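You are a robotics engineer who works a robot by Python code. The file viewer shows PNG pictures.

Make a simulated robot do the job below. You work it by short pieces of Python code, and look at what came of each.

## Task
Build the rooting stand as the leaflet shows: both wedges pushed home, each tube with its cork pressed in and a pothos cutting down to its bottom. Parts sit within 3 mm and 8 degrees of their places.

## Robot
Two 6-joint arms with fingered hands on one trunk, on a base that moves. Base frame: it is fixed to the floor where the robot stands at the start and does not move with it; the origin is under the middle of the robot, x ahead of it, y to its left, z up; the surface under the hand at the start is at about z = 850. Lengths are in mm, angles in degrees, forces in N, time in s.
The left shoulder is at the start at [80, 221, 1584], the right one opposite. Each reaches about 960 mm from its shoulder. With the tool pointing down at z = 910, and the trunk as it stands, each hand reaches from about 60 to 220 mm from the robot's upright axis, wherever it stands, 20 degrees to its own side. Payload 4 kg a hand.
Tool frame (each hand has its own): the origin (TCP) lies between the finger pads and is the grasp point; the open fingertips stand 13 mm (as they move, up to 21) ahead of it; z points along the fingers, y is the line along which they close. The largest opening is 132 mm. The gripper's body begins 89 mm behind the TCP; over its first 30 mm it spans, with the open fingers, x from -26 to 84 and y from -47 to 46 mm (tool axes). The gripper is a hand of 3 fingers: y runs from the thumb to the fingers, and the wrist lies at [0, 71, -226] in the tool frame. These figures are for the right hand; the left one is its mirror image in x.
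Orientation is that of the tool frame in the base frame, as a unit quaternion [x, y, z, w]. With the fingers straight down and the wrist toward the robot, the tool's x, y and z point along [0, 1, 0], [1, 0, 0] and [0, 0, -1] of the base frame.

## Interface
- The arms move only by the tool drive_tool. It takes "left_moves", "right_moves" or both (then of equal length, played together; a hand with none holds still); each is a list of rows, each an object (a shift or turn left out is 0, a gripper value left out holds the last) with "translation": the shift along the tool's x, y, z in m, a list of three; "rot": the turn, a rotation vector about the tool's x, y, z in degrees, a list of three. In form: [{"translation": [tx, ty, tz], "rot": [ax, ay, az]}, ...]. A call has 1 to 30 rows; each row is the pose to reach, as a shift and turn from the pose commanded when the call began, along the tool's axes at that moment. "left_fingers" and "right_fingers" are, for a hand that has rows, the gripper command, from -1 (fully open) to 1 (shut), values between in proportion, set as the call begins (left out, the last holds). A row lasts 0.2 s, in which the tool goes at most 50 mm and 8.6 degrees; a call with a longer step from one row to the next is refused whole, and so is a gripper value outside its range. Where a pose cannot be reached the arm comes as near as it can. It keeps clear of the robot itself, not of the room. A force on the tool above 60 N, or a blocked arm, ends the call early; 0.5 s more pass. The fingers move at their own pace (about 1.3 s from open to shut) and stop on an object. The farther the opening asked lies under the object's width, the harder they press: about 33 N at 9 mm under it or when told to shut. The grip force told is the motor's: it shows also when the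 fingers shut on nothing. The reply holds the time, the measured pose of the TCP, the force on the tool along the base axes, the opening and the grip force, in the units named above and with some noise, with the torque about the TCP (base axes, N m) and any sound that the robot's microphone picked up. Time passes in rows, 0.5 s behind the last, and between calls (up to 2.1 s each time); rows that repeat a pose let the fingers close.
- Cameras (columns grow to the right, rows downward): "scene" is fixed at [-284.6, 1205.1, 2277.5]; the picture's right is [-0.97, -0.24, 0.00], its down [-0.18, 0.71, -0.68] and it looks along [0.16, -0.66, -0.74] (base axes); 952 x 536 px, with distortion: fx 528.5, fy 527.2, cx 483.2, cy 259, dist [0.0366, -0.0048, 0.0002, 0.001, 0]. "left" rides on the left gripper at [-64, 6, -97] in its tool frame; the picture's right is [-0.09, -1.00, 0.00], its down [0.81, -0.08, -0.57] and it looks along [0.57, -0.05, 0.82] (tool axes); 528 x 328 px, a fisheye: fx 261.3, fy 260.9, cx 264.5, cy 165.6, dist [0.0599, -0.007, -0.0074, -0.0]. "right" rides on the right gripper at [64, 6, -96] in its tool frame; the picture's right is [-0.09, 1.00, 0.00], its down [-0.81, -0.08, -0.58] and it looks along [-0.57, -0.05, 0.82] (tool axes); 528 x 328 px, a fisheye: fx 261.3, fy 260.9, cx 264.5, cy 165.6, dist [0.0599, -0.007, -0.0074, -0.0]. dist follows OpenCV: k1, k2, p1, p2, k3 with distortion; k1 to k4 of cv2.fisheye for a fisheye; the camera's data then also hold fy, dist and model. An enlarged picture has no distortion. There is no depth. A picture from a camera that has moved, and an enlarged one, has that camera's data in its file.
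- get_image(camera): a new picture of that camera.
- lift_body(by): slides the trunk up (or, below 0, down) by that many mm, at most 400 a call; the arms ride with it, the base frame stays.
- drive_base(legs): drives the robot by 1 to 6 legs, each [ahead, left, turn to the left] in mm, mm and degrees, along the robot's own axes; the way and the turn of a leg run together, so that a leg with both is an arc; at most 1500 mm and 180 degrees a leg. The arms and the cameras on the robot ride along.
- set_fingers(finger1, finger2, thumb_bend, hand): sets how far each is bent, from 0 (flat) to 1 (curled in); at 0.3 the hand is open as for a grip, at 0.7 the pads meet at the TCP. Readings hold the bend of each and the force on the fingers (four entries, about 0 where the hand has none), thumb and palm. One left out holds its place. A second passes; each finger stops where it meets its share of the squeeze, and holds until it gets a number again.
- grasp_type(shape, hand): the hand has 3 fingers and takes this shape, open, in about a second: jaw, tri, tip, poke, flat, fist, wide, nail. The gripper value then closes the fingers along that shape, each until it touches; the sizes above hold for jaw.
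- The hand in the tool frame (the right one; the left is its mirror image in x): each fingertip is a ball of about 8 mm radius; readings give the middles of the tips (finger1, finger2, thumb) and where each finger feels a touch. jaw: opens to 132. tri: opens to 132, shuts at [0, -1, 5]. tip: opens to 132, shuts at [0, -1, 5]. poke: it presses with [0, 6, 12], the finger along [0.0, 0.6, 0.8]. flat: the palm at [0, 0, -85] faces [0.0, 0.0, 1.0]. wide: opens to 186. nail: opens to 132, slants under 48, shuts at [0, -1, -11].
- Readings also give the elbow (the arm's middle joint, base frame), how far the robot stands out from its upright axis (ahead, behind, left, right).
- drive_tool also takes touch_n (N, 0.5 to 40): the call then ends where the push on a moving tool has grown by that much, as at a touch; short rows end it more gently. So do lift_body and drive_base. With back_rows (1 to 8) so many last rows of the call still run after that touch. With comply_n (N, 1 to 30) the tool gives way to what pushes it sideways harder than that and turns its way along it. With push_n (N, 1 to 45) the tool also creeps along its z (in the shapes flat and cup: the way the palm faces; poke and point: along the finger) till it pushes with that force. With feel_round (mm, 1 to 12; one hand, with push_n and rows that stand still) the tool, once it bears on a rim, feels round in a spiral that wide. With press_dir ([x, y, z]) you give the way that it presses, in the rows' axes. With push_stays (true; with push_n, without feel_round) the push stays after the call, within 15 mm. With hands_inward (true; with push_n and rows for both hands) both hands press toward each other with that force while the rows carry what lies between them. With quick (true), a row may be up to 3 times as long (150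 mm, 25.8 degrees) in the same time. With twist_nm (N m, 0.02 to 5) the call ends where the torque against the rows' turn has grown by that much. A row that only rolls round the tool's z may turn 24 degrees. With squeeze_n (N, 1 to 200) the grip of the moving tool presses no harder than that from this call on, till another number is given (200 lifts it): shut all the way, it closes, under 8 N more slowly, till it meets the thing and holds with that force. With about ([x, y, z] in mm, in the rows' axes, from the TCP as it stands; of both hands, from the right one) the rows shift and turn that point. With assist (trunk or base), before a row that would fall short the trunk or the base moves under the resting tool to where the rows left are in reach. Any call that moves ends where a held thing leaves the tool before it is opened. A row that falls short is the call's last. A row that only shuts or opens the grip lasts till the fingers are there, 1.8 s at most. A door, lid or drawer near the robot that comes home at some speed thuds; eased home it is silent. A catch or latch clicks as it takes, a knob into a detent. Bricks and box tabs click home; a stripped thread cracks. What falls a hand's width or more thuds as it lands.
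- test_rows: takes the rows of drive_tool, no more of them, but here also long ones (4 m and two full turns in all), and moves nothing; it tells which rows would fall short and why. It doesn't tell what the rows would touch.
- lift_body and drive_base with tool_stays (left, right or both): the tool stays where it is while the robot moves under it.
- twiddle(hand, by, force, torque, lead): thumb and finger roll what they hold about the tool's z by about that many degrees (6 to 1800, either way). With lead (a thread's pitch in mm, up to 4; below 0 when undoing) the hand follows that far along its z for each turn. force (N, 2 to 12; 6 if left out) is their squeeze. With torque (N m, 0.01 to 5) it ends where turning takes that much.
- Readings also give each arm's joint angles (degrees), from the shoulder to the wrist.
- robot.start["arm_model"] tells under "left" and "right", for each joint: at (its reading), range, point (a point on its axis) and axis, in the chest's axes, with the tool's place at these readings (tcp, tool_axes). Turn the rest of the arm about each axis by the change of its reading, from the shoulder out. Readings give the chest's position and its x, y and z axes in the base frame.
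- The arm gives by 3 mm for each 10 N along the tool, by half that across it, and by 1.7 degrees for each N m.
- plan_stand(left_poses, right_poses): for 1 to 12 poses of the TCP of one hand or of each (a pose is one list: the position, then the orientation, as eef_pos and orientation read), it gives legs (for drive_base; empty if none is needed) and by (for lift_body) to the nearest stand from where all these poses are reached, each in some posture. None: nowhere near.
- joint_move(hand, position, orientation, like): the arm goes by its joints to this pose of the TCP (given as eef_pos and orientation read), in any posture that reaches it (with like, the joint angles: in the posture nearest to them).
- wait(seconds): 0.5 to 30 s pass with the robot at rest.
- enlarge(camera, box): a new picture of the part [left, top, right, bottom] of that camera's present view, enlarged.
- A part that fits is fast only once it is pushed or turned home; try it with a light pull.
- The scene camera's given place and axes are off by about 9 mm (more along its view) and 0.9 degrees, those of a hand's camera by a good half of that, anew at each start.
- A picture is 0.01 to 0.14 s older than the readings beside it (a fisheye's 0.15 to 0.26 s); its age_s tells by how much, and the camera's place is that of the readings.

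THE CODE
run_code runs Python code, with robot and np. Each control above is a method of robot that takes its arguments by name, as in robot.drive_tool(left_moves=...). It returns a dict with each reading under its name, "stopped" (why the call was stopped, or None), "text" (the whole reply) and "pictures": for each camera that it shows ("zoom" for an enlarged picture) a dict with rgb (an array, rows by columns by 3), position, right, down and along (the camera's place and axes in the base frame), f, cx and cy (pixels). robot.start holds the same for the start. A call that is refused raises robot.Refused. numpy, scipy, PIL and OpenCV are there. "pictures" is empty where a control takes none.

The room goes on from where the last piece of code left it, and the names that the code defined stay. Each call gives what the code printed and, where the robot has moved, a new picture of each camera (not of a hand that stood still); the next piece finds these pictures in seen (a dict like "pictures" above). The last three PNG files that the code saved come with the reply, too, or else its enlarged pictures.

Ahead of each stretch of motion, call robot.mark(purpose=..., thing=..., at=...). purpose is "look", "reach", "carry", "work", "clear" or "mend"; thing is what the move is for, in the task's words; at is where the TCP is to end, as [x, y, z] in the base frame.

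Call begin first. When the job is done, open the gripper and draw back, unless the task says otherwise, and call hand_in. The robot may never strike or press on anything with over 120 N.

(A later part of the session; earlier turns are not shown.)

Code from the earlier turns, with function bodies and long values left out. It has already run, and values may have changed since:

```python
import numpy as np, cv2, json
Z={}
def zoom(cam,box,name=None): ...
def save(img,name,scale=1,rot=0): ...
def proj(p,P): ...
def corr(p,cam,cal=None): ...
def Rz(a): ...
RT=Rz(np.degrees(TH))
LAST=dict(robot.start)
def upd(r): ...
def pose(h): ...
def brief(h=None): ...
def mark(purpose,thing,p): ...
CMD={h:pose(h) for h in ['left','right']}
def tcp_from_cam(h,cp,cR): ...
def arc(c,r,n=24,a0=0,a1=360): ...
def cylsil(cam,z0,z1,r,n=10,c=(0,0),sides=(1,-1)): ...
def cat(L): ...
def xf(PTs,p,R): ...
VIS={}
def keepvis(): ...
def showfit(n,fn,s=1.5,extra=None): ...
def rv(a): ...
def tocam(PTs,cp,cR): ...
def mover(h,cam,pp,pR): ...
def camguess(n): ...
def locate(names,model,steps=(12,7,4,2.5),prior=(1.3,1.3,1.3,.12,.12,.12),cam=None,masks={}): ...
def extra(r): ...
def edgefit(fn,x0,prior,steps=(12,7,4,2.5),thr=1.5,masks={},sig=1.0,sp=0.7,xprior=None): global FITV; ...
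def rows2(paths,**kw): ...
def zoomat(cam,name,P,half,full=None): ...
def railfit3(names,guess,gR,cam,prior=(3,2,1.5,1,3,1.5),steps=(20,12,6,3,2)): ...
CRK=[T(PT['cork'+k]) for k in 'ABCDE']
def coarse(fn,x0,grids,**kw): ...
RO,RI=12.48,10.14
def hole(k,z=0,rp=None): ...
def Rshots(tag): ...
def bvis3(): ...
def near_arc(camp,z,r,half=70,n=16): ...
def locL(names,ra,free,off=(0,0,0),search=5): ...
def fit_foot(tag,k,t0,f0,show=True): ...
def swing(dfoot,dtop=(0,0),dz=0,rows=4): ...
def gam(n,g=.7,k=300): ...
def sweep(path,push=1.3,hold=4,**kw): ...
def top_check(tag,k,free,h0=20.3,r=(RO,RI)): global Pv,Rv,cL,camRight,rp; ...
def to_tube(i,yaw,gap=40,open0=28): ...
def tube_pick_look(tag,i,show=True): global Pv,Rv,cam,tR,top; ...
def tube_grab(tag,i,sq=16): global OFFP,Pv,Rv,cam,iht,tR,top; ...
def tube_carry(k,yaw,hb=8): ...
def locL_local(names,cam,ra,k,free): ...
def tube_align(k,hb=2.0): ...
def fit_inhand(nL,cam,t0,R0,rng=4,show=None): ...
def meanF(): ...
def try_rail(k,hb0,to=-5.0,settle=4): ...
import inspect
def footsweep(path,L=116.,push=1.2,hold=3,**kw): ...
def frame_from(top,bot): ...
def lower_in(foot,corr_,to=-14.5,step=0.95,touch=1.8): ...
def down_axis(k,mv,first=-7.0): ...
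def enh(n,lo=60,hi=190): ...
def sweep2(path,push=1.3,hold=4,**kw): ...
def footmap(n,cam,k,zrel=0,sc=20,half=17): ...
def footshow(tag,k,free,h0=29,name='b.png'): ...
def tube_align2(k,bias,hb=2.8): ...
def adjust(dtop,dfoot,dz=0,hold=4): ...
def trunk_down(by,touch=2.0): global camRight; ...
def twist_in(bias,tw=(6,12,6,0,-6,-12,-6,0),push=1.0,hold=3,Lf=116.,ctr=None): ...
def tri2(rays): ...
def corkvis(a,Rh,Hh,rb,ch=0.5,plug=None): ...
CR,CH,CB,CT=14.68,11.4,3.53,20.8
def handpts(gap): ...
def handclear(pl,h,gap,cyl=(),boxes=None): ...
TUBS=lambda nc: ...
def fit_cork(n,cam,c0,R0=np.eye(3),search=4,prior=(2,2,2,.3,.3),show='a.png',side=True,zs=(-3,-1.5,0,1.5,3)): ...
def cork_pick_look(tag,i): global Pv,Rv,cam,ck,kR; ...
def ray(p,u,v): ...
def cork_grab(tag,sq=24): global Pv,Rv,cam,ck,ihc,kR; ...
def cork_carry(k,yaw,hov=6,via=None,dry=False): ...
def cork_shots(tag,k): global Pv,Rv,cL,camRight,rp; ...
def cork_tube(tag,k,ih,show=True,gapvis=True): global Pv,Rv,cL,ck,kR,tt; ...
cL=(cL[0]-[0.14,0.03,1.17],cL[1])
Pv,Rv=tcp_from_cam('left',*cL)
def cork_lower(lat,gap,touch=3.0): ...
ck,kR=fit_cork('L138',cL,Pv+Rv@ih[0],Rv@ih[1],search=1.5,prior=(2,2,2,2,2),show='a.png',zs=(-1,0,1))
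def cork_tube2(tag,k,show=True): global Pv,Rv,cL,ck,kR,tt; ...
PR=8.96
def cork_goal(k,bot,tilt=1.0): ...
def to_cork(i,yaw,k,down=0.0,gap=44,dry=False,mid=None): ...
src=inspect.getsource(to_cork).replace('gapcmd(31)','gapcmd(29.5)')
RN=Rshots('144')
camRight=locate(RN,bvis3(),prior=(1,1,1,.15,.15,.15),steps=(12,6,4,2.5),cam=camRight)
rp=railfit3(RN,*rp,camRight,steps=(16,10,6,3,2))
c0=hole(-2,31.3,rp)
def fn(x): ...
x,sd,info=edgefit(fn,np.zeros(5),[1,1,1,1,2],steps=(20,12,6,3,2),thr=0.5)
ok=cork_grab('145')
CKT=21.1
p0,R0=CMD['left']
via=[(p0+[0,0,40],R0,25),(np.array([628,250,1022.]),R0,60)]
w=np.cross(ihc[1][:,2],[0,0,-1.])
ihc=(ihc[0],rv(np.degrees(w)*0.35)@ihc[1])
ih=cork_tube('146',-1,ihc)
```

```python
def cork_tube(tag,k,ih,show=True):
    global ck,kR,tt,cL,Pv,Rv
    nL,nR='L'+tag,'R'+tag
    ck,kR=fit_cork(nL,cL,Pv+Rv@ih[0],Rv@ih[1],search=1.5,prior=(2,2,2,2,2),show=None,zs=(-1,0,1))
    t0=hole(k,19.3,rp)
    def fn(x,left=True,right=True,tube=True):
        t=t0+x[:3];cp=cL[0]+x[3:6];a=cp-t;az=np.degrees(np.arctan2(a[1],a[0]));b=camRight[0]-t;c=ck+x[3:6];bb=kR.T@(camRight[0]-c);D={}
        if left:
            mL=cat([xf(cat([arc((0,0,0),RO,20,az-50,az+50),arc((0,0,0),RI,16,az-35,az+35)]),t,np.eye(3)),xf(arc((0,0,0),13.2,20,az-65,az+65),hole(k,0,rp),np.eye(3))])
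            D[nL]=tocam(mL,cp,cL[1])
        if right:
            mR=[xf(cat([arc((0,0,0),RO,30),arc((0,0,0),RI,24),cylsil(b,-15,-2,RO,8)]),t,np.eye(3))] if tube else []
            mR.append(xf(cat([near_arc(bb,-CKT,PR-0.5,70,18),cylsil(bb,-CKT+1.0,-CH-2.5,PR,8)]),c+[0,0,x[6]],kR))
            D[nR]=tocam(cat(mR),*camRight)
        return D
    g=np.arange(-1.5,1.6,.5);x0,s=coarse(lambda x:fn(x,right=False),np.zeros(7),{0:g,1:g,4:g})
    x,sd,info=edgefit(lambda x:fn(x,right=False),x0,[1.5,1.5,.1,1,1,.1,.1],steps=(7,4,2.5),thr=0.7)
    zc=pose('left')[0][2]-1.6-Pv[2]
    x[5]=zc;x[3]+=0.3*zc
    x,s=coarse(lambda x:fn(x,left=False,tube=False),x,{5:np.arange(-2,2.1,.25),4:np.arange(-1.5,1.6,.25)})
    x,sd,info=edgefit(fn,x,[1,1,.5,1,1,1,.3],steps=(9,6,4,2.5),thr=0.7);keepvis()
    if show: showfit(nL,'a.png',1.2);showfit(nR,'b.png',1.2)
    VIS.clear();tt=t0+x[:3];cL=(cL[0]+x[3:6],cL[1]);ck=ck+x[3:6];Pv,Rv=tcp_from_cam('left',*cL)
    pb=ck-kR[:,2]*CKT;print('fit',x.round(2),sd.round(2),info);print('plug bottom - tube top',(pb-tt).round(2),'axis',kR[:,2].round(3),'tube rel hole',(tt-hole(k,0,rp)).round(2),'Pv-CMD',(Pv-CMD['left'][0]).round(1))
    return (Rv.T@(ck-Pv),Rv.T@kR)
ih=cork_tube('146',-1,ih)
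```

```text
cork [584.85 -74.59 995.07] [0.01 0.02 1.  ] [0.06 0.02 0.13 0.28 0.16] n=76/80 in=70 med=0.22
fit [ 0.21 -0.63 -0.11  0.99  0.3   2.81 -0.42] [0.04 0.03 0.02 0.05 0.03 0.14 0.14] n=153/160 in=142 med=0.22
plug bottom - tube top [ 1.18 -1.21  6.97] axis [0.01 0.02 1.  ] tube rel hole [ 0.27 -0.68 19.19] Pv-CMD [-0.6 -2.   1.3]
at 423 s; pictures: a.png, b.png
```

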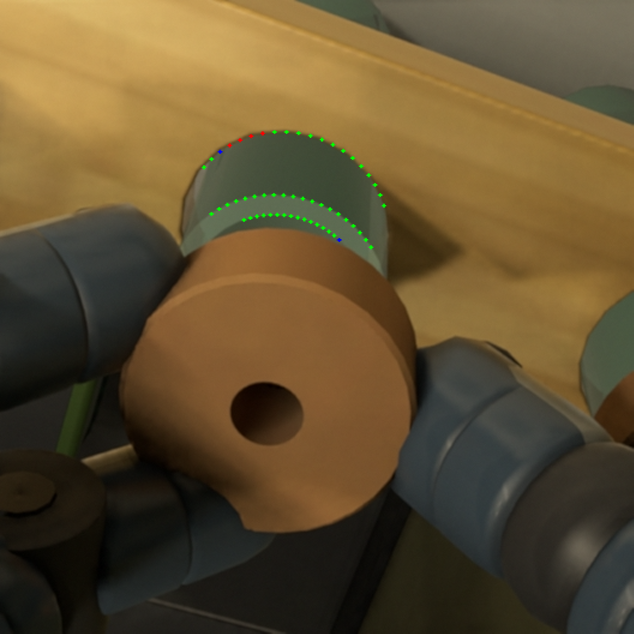

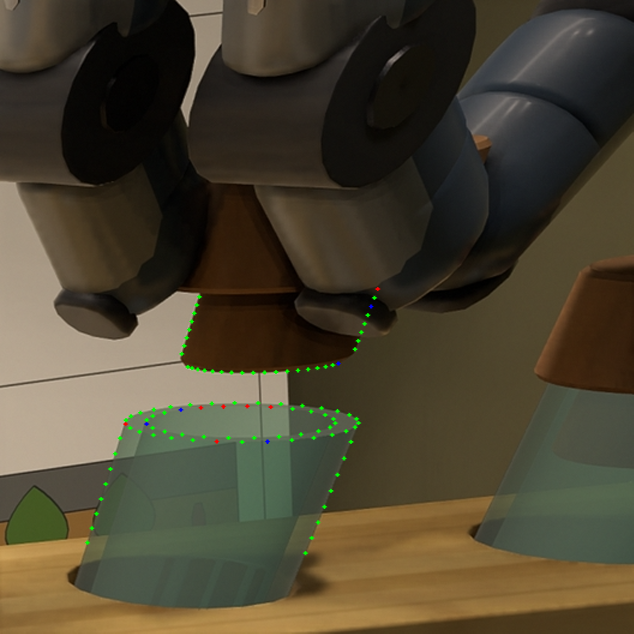

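```python
def cork_in(k,lat,gap,touch=4.0,extra_=12.0):
    mv=mover('left',cL,ck,kR);b0=ck-kR[:,2]*CKT+np.array([lat[0],lat[1],0]);b=pose('left')[0]
    ds=[gap*.4,gap-2.0,gap-1.5,gap-1.0]+list(np.arange(gap+0.1,gap+extra_,1.1));W=[mv(*cork_goal(k,b0+[0,0,-d_])) for d_ in ds]
    mark('work','cork: press into the tube',hole(k,30,rp))
    r=rows2({'left':W},touch_n=touch);brief('left');d=pose('left')[0]-b
    if r['stopped']: CMD['left']=(W[0][0]+[0,0,ds[0]+d[2]],W[0][1])
    print('went',d.round(2),'depth %.1f'%(-d[2]-gap));return r
r=cork_in(-1,(-1.5,0.3),6.6);zoomat('right','R147',hole(-1,22,rp),20);save(gam('R147',0.6,330),'b.png',1.2)
```

```text
>> ["stopped in row 10 (left hand): the force on the tool changed by as much as was asked; the commanded pose now lies on the row's line, as far along as the tool got"]
left t425.5 p [580.45 -77.91 990.6 ] y [-0.25  0.97  0.05] z [ 0.03  0.06 -1.  ] F [-0.04  0.2   1.7 ] gap 19.5 gf 23.9 q [-53.7  32.8  74.2  11.7 -71.6 156.9]
went [-3.1   1.21 -7.1 ] depth 0.5
at 425 s; pictures: scene, left, b.png
```

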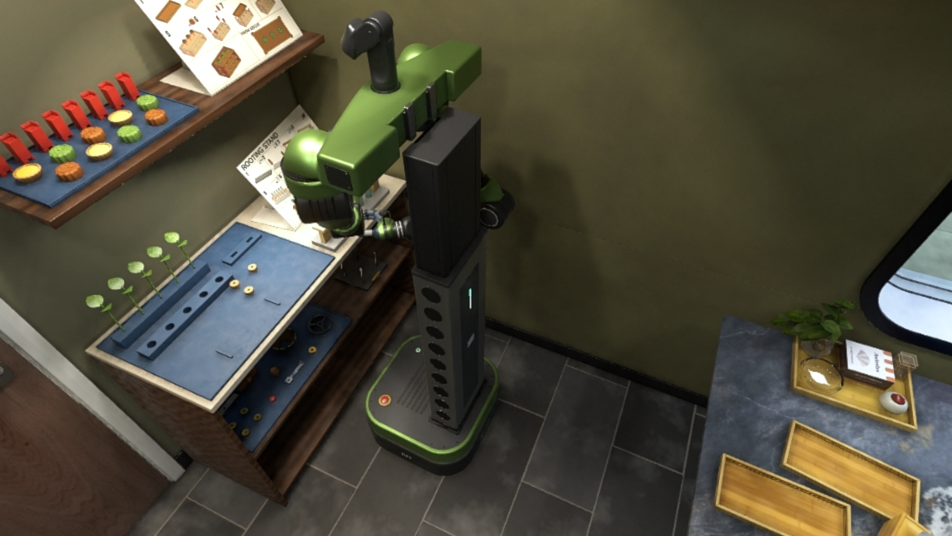

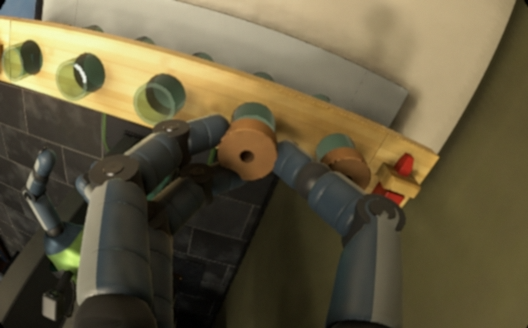

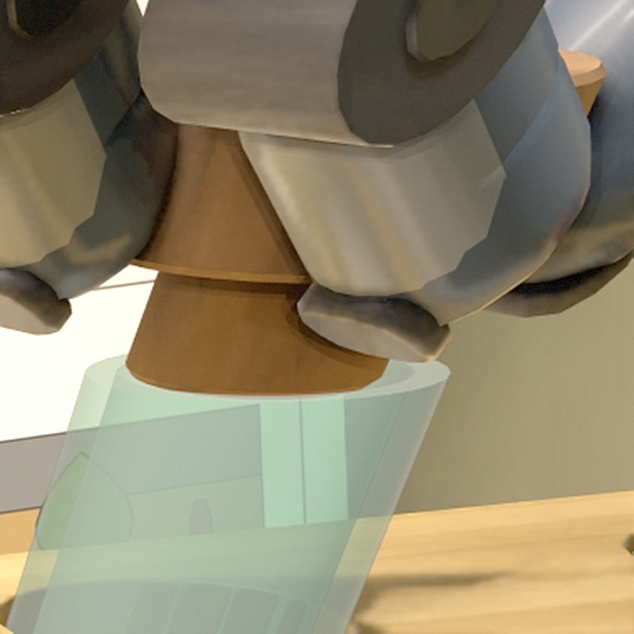

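```python
def cork_rim(tag,k,ih):
    """plug at the level of the mouth"""
    global ck,kR,tt,cL,Pv,Rv
    cork_shots(tag,k);nL,nR='L'+tag,'R'+tag;zoomat('right',nR,hole(k,22,rp),19)
    ck,kR=fit_cork(nL,cL,Pv+Rv@ih[0],Rv@ih[1],search=1.5,prior=(2,2,2,2,2),show=None,zs=(-1,0,1));t0=hole(k,19.3,rp)
    def fn(x,left=True,right=True):
        t=t0+x[:3];cp=cL[0]+x[3:6];a=cp-t;az=np.degrees(np.arctan2(a[1],a[0]));b=camRight[0]-t;bz=np.degrees(np.arctan2(b[1],b[0]));c=ck+x[3:6];bb=kR.T@(camRight[0]-c);D={}
        if left: D[nL]=tocam(cat([xf(cat([arc((0,0,0),RO,20,az-40,az+40),cylsil(a,-16,-8,RO,6,sides=(-1,))]),t,np.eye(3)),xf(arc((0,0,0),13.2,24,az-75,az+75),hole(k,0,rp),np.eye(3))]),cp,cL[1])
        if right: D[nR]=tocam(cat([xf(cat([arc((0,0,0),RO,30,bz-110,bz+110),cylsil(b,-12,-2,RO,8)]),t,np.eye(3)),xf(cat([cylsil(bb,-CKT+1.0,-CH-2.5,PR,8),near_arc(bb,-CH,CR,50,12)]),c,kR)]),*camRight)
        return D
    x=np.zeros(6);x[5]=t0[2]+0.3-(ck-kR[:,2]*CKT)[2];x[3]=0.3*x[5]
    g=np.arange(-2,2.1,.5);x,s=coarse(lambda x:fn(x,right=False),x,{0:g[1:-1],3:g,4:g})
    x,sd,info=edgefit(lambda x:fn(x,right=False),x,[1.5,1.5,.1,1,1,.1],steps=(7,4,2.5),thr=0.7);print('left only',x.round(2),info,'plug-tube',(ck+x[3:6]-kR[:,2]*CKT-t0-x[:3]).round(2))
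    x,sd,info=edgefit(fn,x,[1,1,.5,1,1,.5],steps=(16,10,6,4,2.5),thr=0.7);keepvis();showfit(nL,'a.png',1.2);showfit(nR,'b.png',1.2);VIS.clear()
    tt=t0+x[:3];cL=(cL[0]+x[3:6],cL[1]);ck=ck+x[3:6];Pv,Rv=tcp_from_cam('left',*cL)
    pb=ck-kR[:,2]*CKT;print('fit',x.round(2),info);print('plug bottom - tube top',(pb-tt).round(2),'axis',kR[:,2].round(3),'tube rel hole',(tt-hole(k,0,rp)).round(2),'Pv-CMD',(Pv-CMD['left'][0]).round(1))
    return (Rv.T@(ck-Pv),Rv.T@kR)
ih=cork_rim('148',-1,ih);print(ih[0],ih[1][:,2],LAST['left_fingertips'])
```

```text
cam [-0.39 -0.01 -0.    0.01 -0.01  0.01] [0.25 0.38 0.4  0.05 0.07 0.07] n=135/312 in=123 med=0.14
rail [583.51 -16.67 950.79] [0.16 0.16 0.22] n=241/580 in=226 med=0.27
camL [-1.06  3.77  2.09] [-0.58 -1.2   0.05] [0.2  0.6  0.14] n=215/738 in=139 med=0.39
Pv-CMD [-3.4  2.7  0.6]
cork [581.08 -70.04 990.29] [-0.06 -0.01  1.  ] [0.06 0.02 0.13 0.27 0.16] n=73/80 in=68 med=0.22
left only [-0.09 -0.33  0.    2.35 -2.68  1.  ] n=45/50 in=41 med=0.22 plug-tube [0.46 0.81 0.29]
fit [-0.02 -0.43 -0.07  2.11 -2.67  0.07] n=113/124 in=95 med=0.35
plug bottom - tube top [ 0.14  0.92 -0.56] axis [-0.06 -0.01  1.  ] tube rel hole [ 0.04 -0.49 19.23] Pv-CMD [-1.3 -0.   0.6]
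[-2.22  3.04 -1.78] [-0.    0.04 -1.  ] [[-12.3, 20.3, 3.8], [11.8, 8.5, 2.8], [-0.1, -14.8, 1.9]]
at 425 s; pictures: a.png, b.png
```

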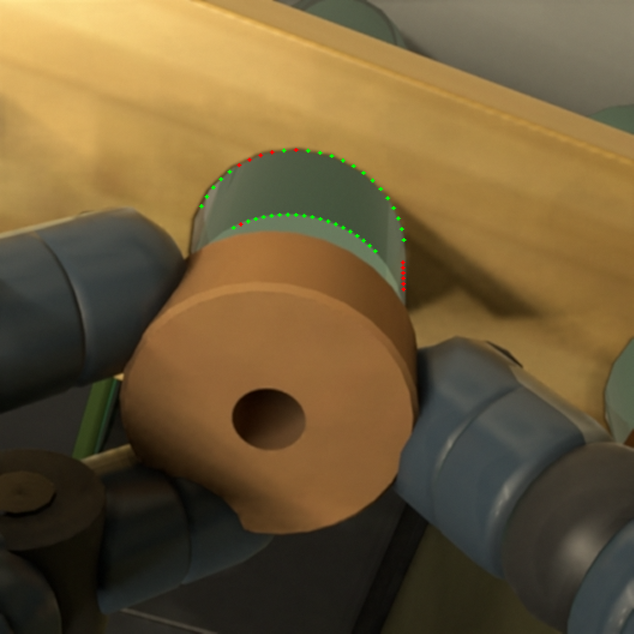

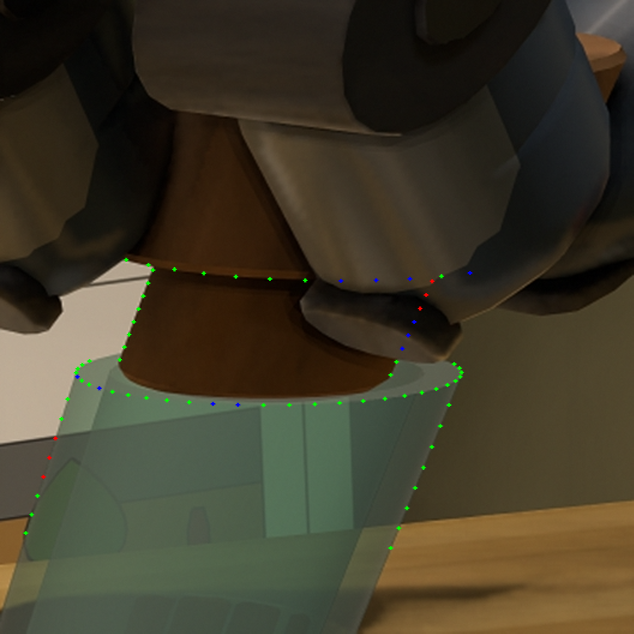

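```python
kR=rv([0,1.2,0])@kR;print(kR[:,2])
mv=mover('left',cL,ck,kR);pb=ck-kR[:,2]*CKT;b0=pb+[0.1,-0.9,0];b=pose('left')[0]
W=[mv(*cork_goal(-1,b0+[0,0,0.9],0.8))]*3+[mv(*cork_goal(-1,b0+[0,0,-d_],0.8)) for d_ in np.arange(0.2,11.5,1.0)]
r=rows2({'left':W},touch_n=4.0);brief('left');d=pose('left')[0]-b;print(r['stopped'],d.round(2))
if r['stopped']: CMD['left']=(W[0][0]+[0,0,-0.9+d[2]],W[0][1])
zoomat('right','R149',hole(-1,22,rp),20);save(gam('R149',0.6,330),'b.png',1.2);print(LAST['left_fingertips'])
```

```text
[-0.04 -0.02  1.  ]
  >> ["stopped in row 12 (left hand): the force on the tool changed by as much as was asked; the commanded pose now lies on the row's line, as far along as the tool got"]
left t428.4 p [582.   -76.98 984.2 ] y [-0.25  0.97  0.05] z [-0.    0.05 -1.  ] F [-0.1  -0.53  1.2 ] gap 19.9 gf 24.1 q [-52.8  33.1  72.9  14.  -71.2 156.5]
stopped in row 12 (left hand): the force on the tool changed by as much as was asked; the commanded pose now lies on the row's line, as far along as the tool got [ 1.55  0.92 -6.4 ]
[[-12.3, 20.3, 3.8], [11.8, 8.5, 2.8], [-0.1, -14.8, 1.9]]
at 428 s; pictures: scene, left, b.png
```

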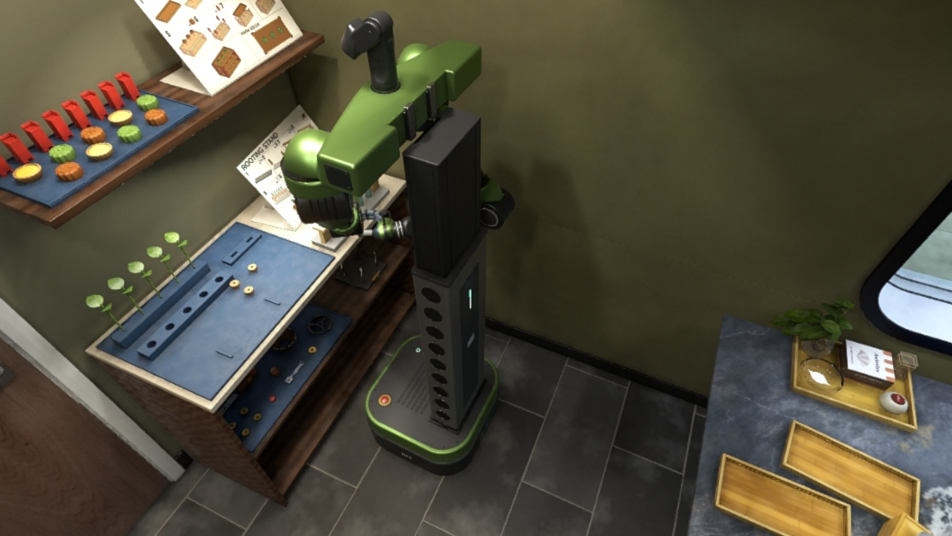

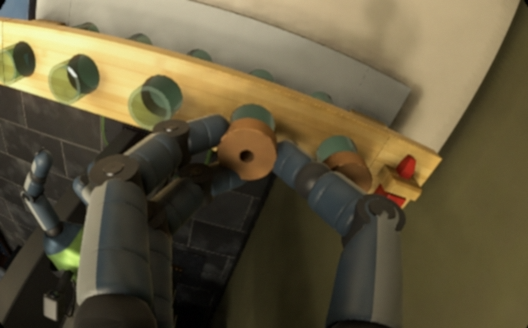

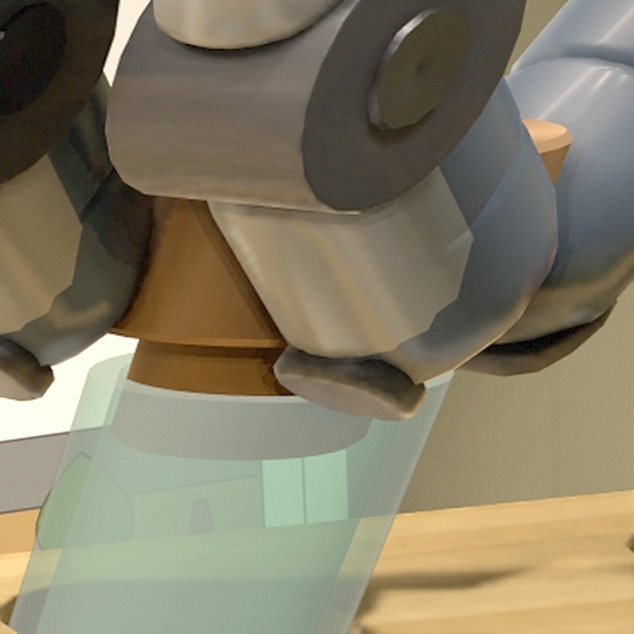

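```python
print(LAST['left_bend'])
r=upd(robot.set_fingers(finger2=0.625,hand='left'));extra(r);print(LAST['left_fingertips'],LAST['left_finger forces'],LAST['left_bend'])
zoomat('right','R150',hole(-1,22,rp),20);save(gam('R150',0.6,330),'a.png',1.1)
if LAST['left_finger forces'][4]>5:
    p0,R0=CMD['left'];b=pose('left')[0]
    r=rows2({'left':[(p0+[0,0,-d_],R0) for d_ in np.arange(1,8.1,1.0)]},touch_n=5.0);brief('left');d=pose('left')[0]-b;print(r['stopped'],d.round(2))
    if r['stopped']: CMD['left']=(p0+[0,0,d[2]],R0)
    zoomat('right','R151',hole(-1,22,rp),20);save(gam('R151',0.6,330),'b.png',1.1)
```

```text
[0.63, 0.7, 0.64]
[[-12.3, 20.3, 3.8], [12.1, 24.3, 1.8], [-0.4, -15.9, 4.0]] [19.4, 0.1, 0.0, 0.0, 19.4, 0.0] [0.63, 0.61, 0.65]
  >> ['heard: snap', "stopped in row 8 (left hand): the force on the tool changed by as much as was asked; the commanded pose now lies on the row's line, as far along as the tool got"]
left t431.6 p [582.57 -78.3  981.  ] y [-0.25  0.97  0.04] z [-0.    0.04 -1.  ] F [-0.47 -0.71  2.  ] gap 22.5 gf 19.1 q [-52.8  33.   72.4  14.1 -70.5 156.3]
stopped in row 8 (left hand): the force on the tool changed by as much as was asked; the commanded pose now lies on the row's line, as far along as the tool got [ 0.65 -1.71 -3.1 ]
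at 432 s; pictures: scene, left, a.png, b.png
```

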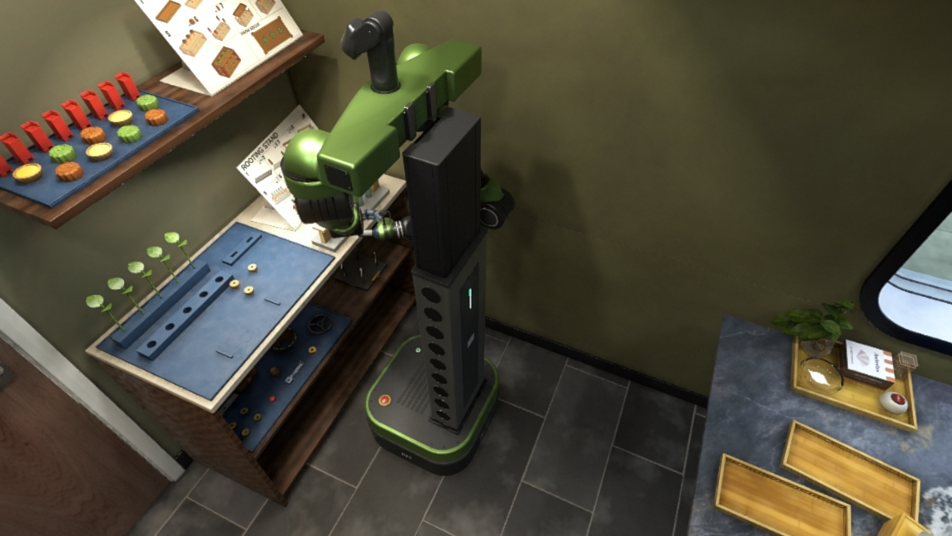

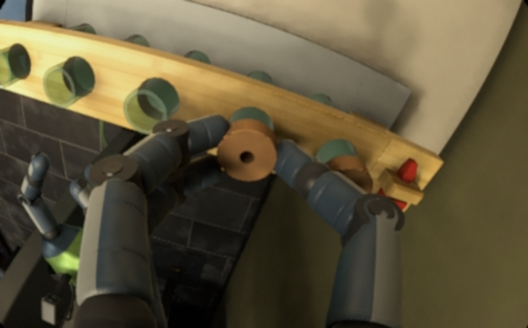

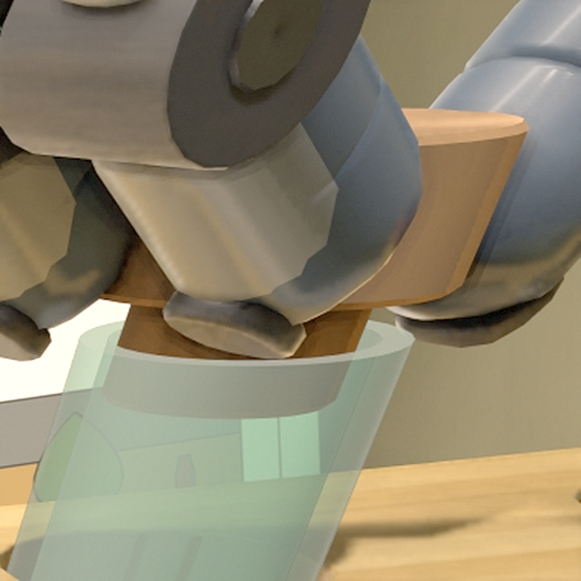

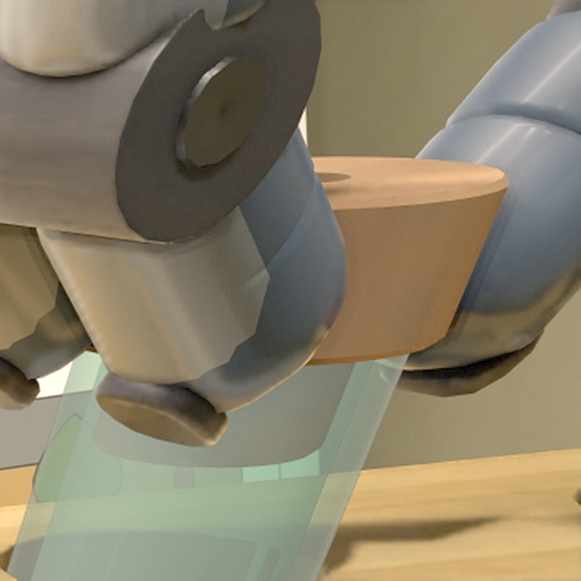

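```python
def pull_check(tag,k,rise=4.2):
    p0,R0=CMD['left'];zoomat('right','R%sp'%tag,hole(k,20,rp),20);b=pose('left')[0];mark('work','cork: light pull',p0+[0,0,rise])
    r=rows2({'left':[(p0+[0,0,rise*.6],R0)]+[(p0+[0,0,rise],R0)]*3});d=pose('left')[0]-b
    zoomat('right','R%sq'%tag,hole(k,20,rp),20);save(np.hstack([gam('R%sp'%tag,.6,330),gam('R%sq'%tag,.6,330)]),'c.png',0.9);print('rose',d.round(1),meanF());return d[2]
dz=pull_check('152',-1)
```

```text
rose [0.4 0.8 3.5] [-0.15 -0.39 -0.21]
at 432 s; pictures: scene, left, c.png
```

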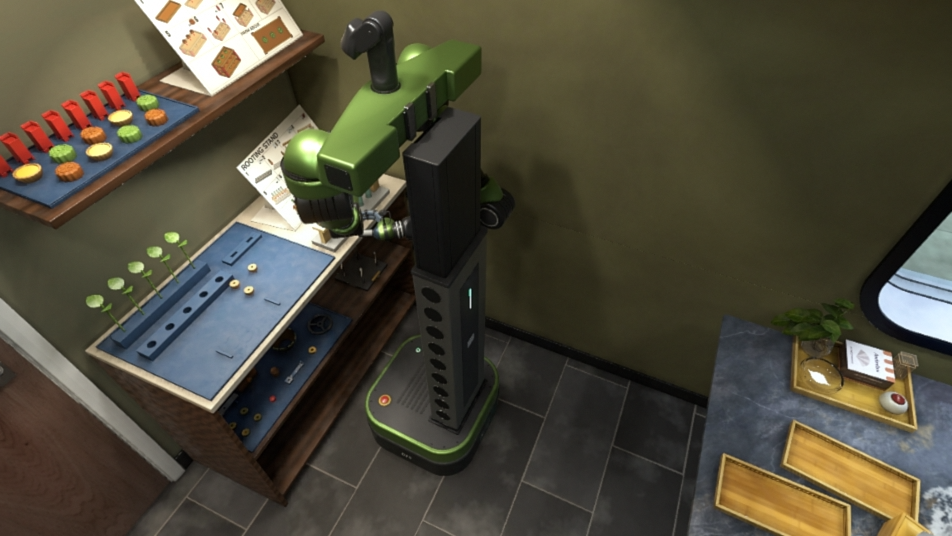

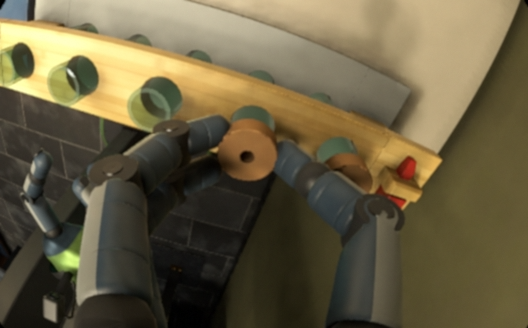

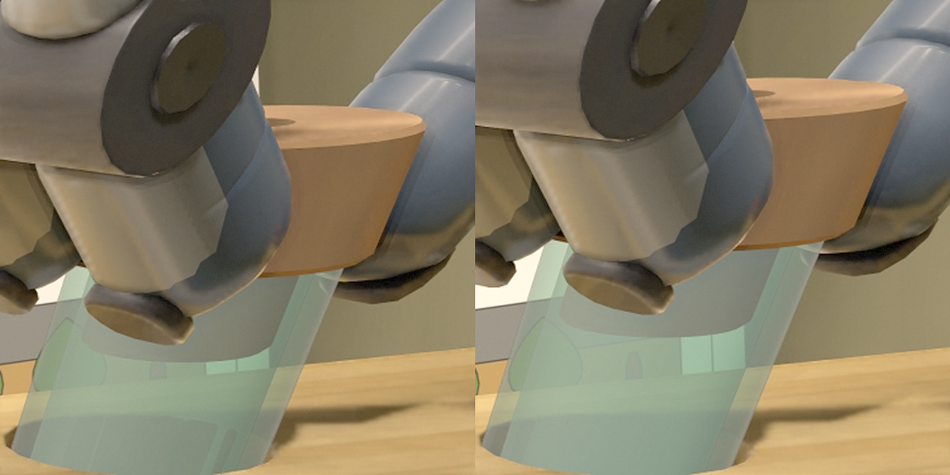

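```python
OFFC=np.array([2.8,-1.2,0.8]);GC=np.array([0.0,2.4,-0.5])
r=to_cork(0,110,-1,down=3.0);print(LAST['left_shape'],LAST['left_fingertips']);cork_pick_look('153',0)
```

```text
hand [ 14  13  24  30  29  31  45  74  98 123 129  88  47  21  13]
left t438.8 p [723.68 365.25 880.8 ] y [-0.35  0.94 -0.01] z [ 0.01 -0.01 -1.  ] F [0.37 0.18 0.2 ] gap 43.3 gf 0.0 q [ -0.9  15.7  81.7  37.7 -82.2 110.9]
tip [[-12.4, 29.8, 5.0], [11.5, 29.8, 5.4], [0.3, -31.8, 3.9]]
cork [718.61 366.62 876.13] [0. 0. 1.] [0.06 0.03 0.11 0.17 0.14] n=80/80 in=80 med=0.22
in tool [1.62 1.7  2.46] CMD-Pv [ 7.4 -0.3  2.2] true-CMD [-1.5  2.4 -1.3]
at 439 s; pictures: scene, left, a.png
```

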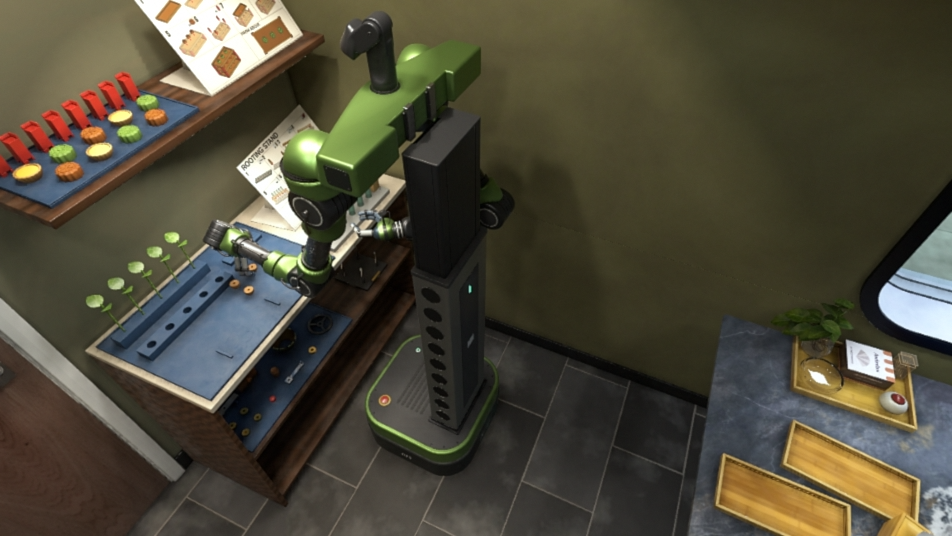

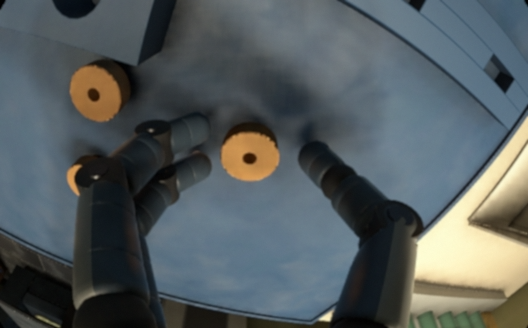

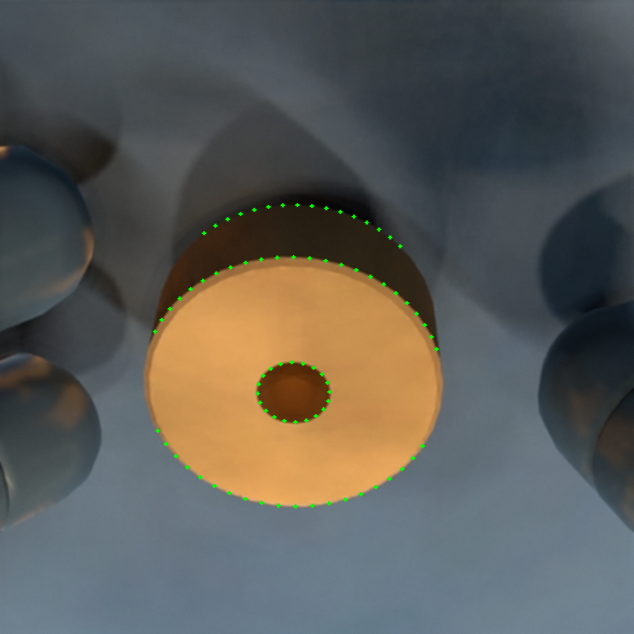

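```python
GC=np.array([0.3,2.4,-0.5]);ok=cork_grab('154',sq=16);print(ok)
```

```text
left t441.3 p [722.39 364.07 877.5 ] y [-0.35  0.94 -0.01] z [ 0.01 -0.01 -1.  ] F [-0.04  0.2  -0.5 ] gap 19.5 gf 16.1 q [ -1.   15.5  81.4  37.7 -81.8 110.7]
[[-12.0, 19.8, 5.2], [11.6, 16.7, 5.1], [0.4, -16.6, 4.3]] [8.4, 6.7, 0.1, 0.1, 14.9, 0.0]
cork [720.16 367.96 877.45] [-0.01  0.05  1.  ] [0.06 0.03 0.11 0.2  0.14] n=80/80 in=80 med=0.19
in tool [-1.16  3.48 -1.7 ] [-0.01  0.05 -1.  ]
True
at 441 s; pictures: scene, left, a.png
```

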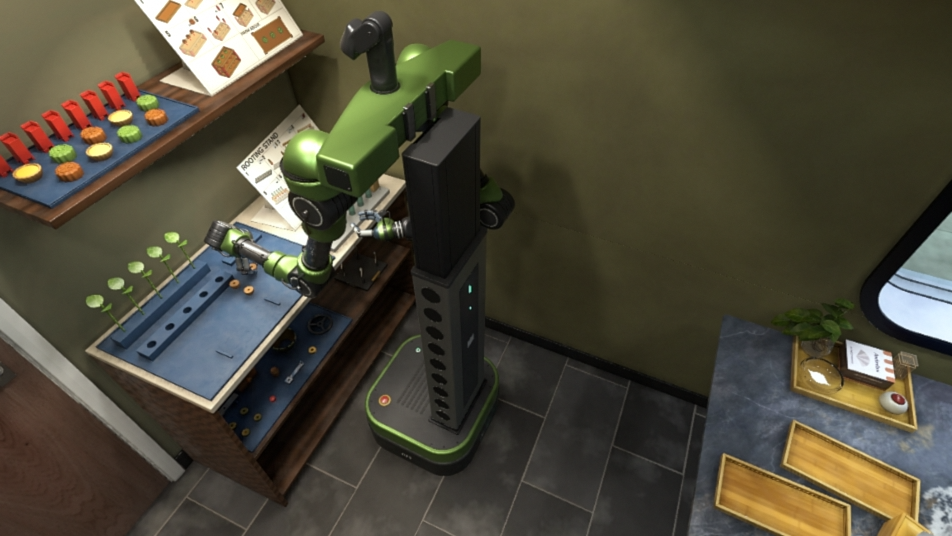

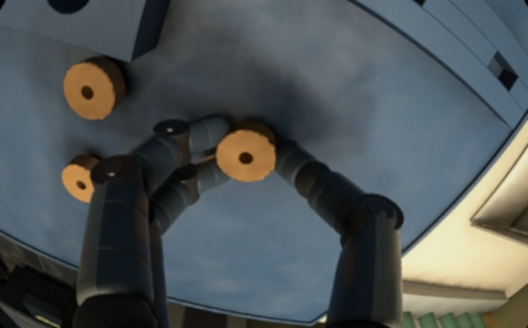

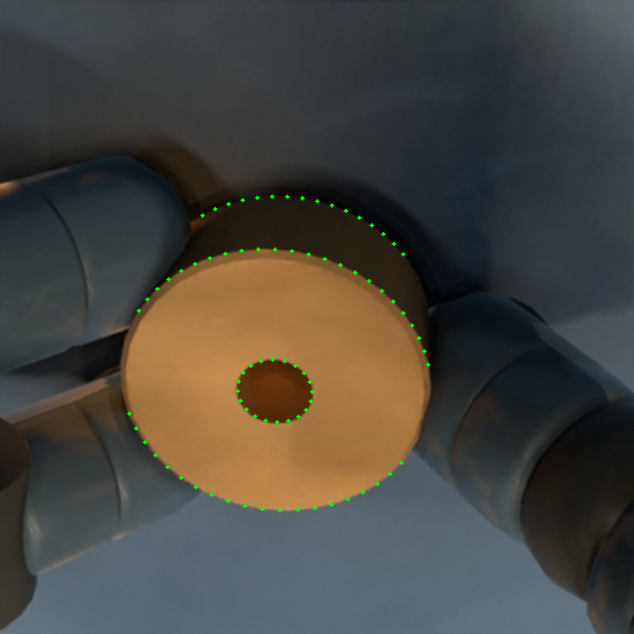

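```python
def cork_shots(tag,k,exp=(-0.8,-1.3,1.0)):
    global cL,Pv,Rv,rp,camRight
    Z['L'+tag]=zoom('left',[200,75,315,200]);Z['L%sx'%tag]=zoom('left',[0,0,200,130]);Z['L%sy'%tag]=zoom('left',[170,10,350,150]);Z['L%sz'%tag]=zoom('left',[328,40,528,240]);RN=Rshots(tag)
    camRight=locate(RN,bvis3(),prior=(1,1,1,.15,.15,.15),steps=(12,6,4,2.5),cam=camRight);rp=railfit3(RN,*rp,camRight,steps=(16,10,6,3,2));VIS.clear()
    P0,_=tcp_from_cam('left',*camguess('L%sx'%tag));off=CMD['left'][0]+np.array(exp)-P0
    cL=locL(['L%sx'%tag,'L%sy'%tag,'L%sz'%tag],rp,[],off=off,search=1);VIS.clear();Pv,Rv=tcp_from_cam('left',*cL)
    zoomat('right','R'+tag,hole(k,27,rp),30 if k<1 else 34);print('Pv-CMD',(Pv-CMD['left'][0]).round(1))
LEFTC=[2,3];p0,R0=CMD['left'];via=[(p0+[-2,0,42],R0,25),(np.array([668,260,1022.]),R0,60)]
OFFS=np.array([0.8,0.3,-1.5]);r=cork_carry(0,104,hov=5,via=via);print(LAST['left_fingertips'],LAST['left_finger forces']);cork_shots('155',0);ih=cork_tube('155',0,ihc);print(ih[0],ih[1][:,2])
```

```text
hand [187 181 160 138 115  92  67  45  35  33  35  30  16  10]
plug bottom over rail [-77 -45 -18   8  32  46  50  50  49  48  48  46  31  23] u [364 357 331 304 275 240 202 163 125  86  48   9 -13 -20]
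left t445.9 p [580.95 -21.19 994.7 ] y [-0.25  0.97  0.04] z [-0.01  0.04 -1.  ] F [-0.2   0.98  0.6 ] gap 19.8 gf 16.0 q [-49.1  26.2  85.8  16.1 -77.8 154.8]
[[-12.0, 19.8, 5.2], [11.6, 16.7, 5.1], [0.4, -16.6, 4.3]] [9.3, 6.9, 0.1, 0.1, 15.4, 0.0]
cam [ 0.4   0.04 -0.16 -0.01 -0.01 -0.01] [0.25 0.39 0.4  0.06 0.07 0.07] n=133/312 in=126 med=0.16
rail [583.69 -16.99 950.72] [0.15 0.09 0.21] n=242/580 in=233 med=0.23
camL [ 4.57 -4.27 -0.39] [0.42 0.08 0.01] [0.11 0.58 0.07] n=234/738 in=215 med=0.24
Pv-CMD [-1.6 -3.2 -1. ]
cork [583.3  -20.02 994.49] [ 0.02 -0.02  1.  ] [0.06 0.02 0.11 0.22 0.15] n=80/80 in=78 med=0.16
fit [ 0.25 -0.44 -0.08  0.36  1.8   1.54 -0.29] [0.04 0.02 0.02 0.06 0.03 0.15 0.16] n=155/160 in=143 med=0.25
plug bottom - tube top [-0.64 -0.35  5.  ] axis [ 0.02 -0.02  1.  ] tube rel hole [ 0.28 -0.49 19.22] Pv-CMD [-1.2 -1.4  0.5]
[-1.56  3.07 -1.82] [-0.01  0.03 -1.  ]
at 446 s; pictures: scene, left, a.png, b.png
```

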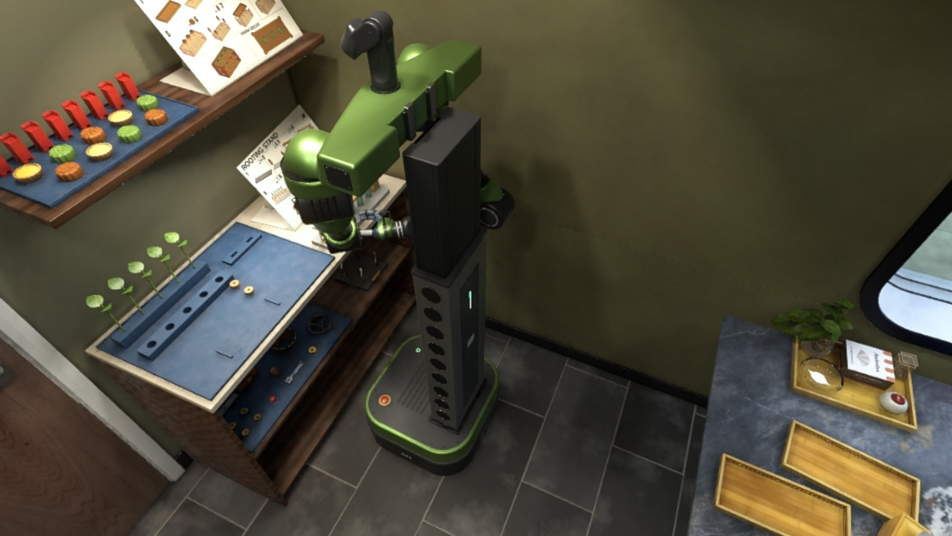

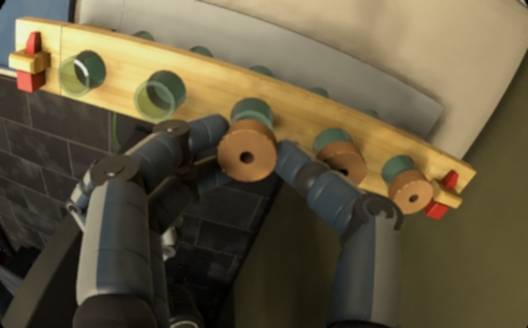

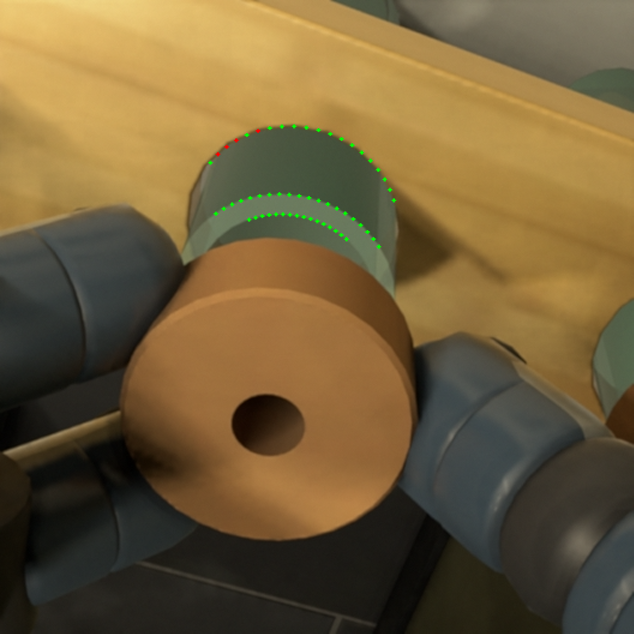

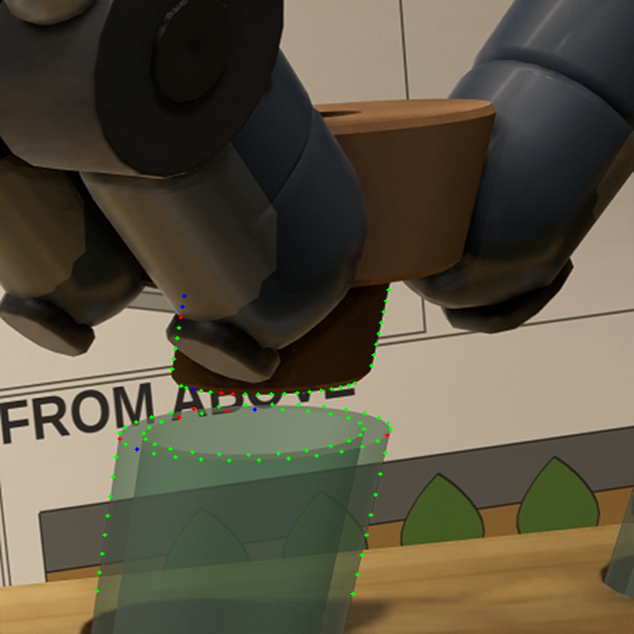

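```python
r=cork_in(0,(0.55,-0.8),4.7,touch=5.0,extra_=13.5);zoomat('right','R156',hole(0,22,rp),22);save(gam('R156',0.6,330),'b.png',1.2)
```

```text
>> ['heard: snap', "stopped in row 17 (left hand): the force on the tool changed by as much as was asked; the commanded pose now lies on the row's line, as far along as the tool got"]
left t450.0 p [583.34 -21.42 981.4 ] y [-0.25  0.97  0.02] z [ 0.01  0.02 -1.  ] F [-0.06  0.8   1.4 ] gap 19.1 gf 15.7 q [-49.   24.8  85.4  16.3 -74.6 153.7]
went [  2.39  -0.23 -13.3 ] depth 8.6
at 450 s; pictures: scene, left, b.png
```

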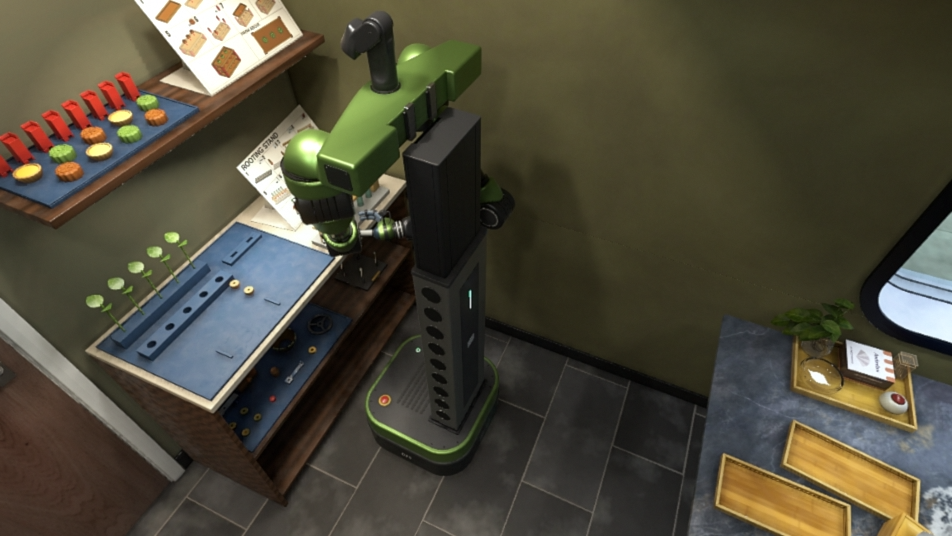

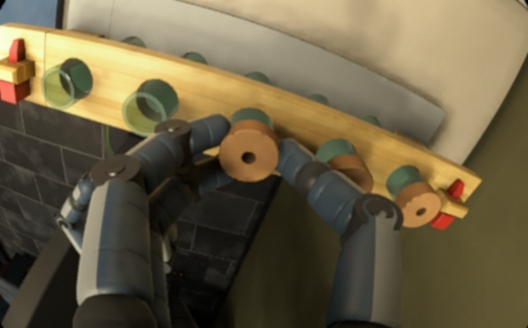

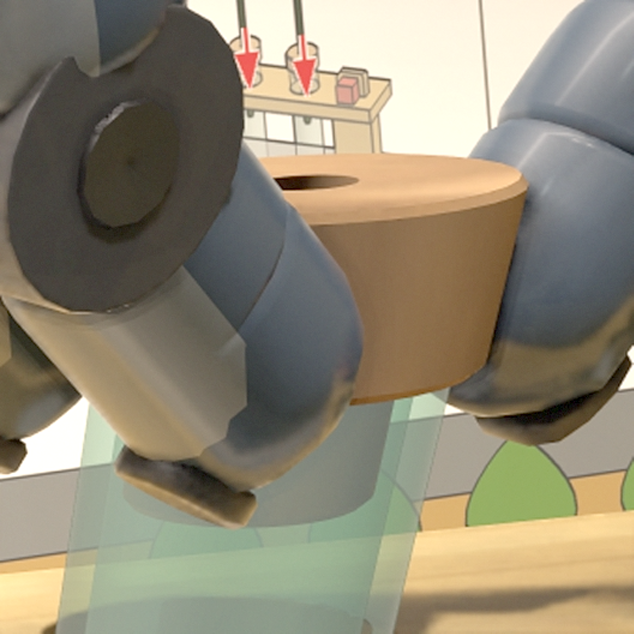

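```python
dz=pull_check('157',0)
z=zoom('scene',[200,255,300,325]);Z['S157']=z;q=corr(z,'scene');save(z,'a.png',1.3);print(z['rgb'].shape)
print(proj(q,np.array([CRK[2],CRK[3]])@RT.T)*1.3)
```

```text
rose [-1.5 -0.8  3.4] [-0.17 -0.41 -0.76]
(537, 952, 3)
[[461.49 279.15]
 [601.86 343.31]]
at 451 s; pictures: scene, left, c.png, a.png
```

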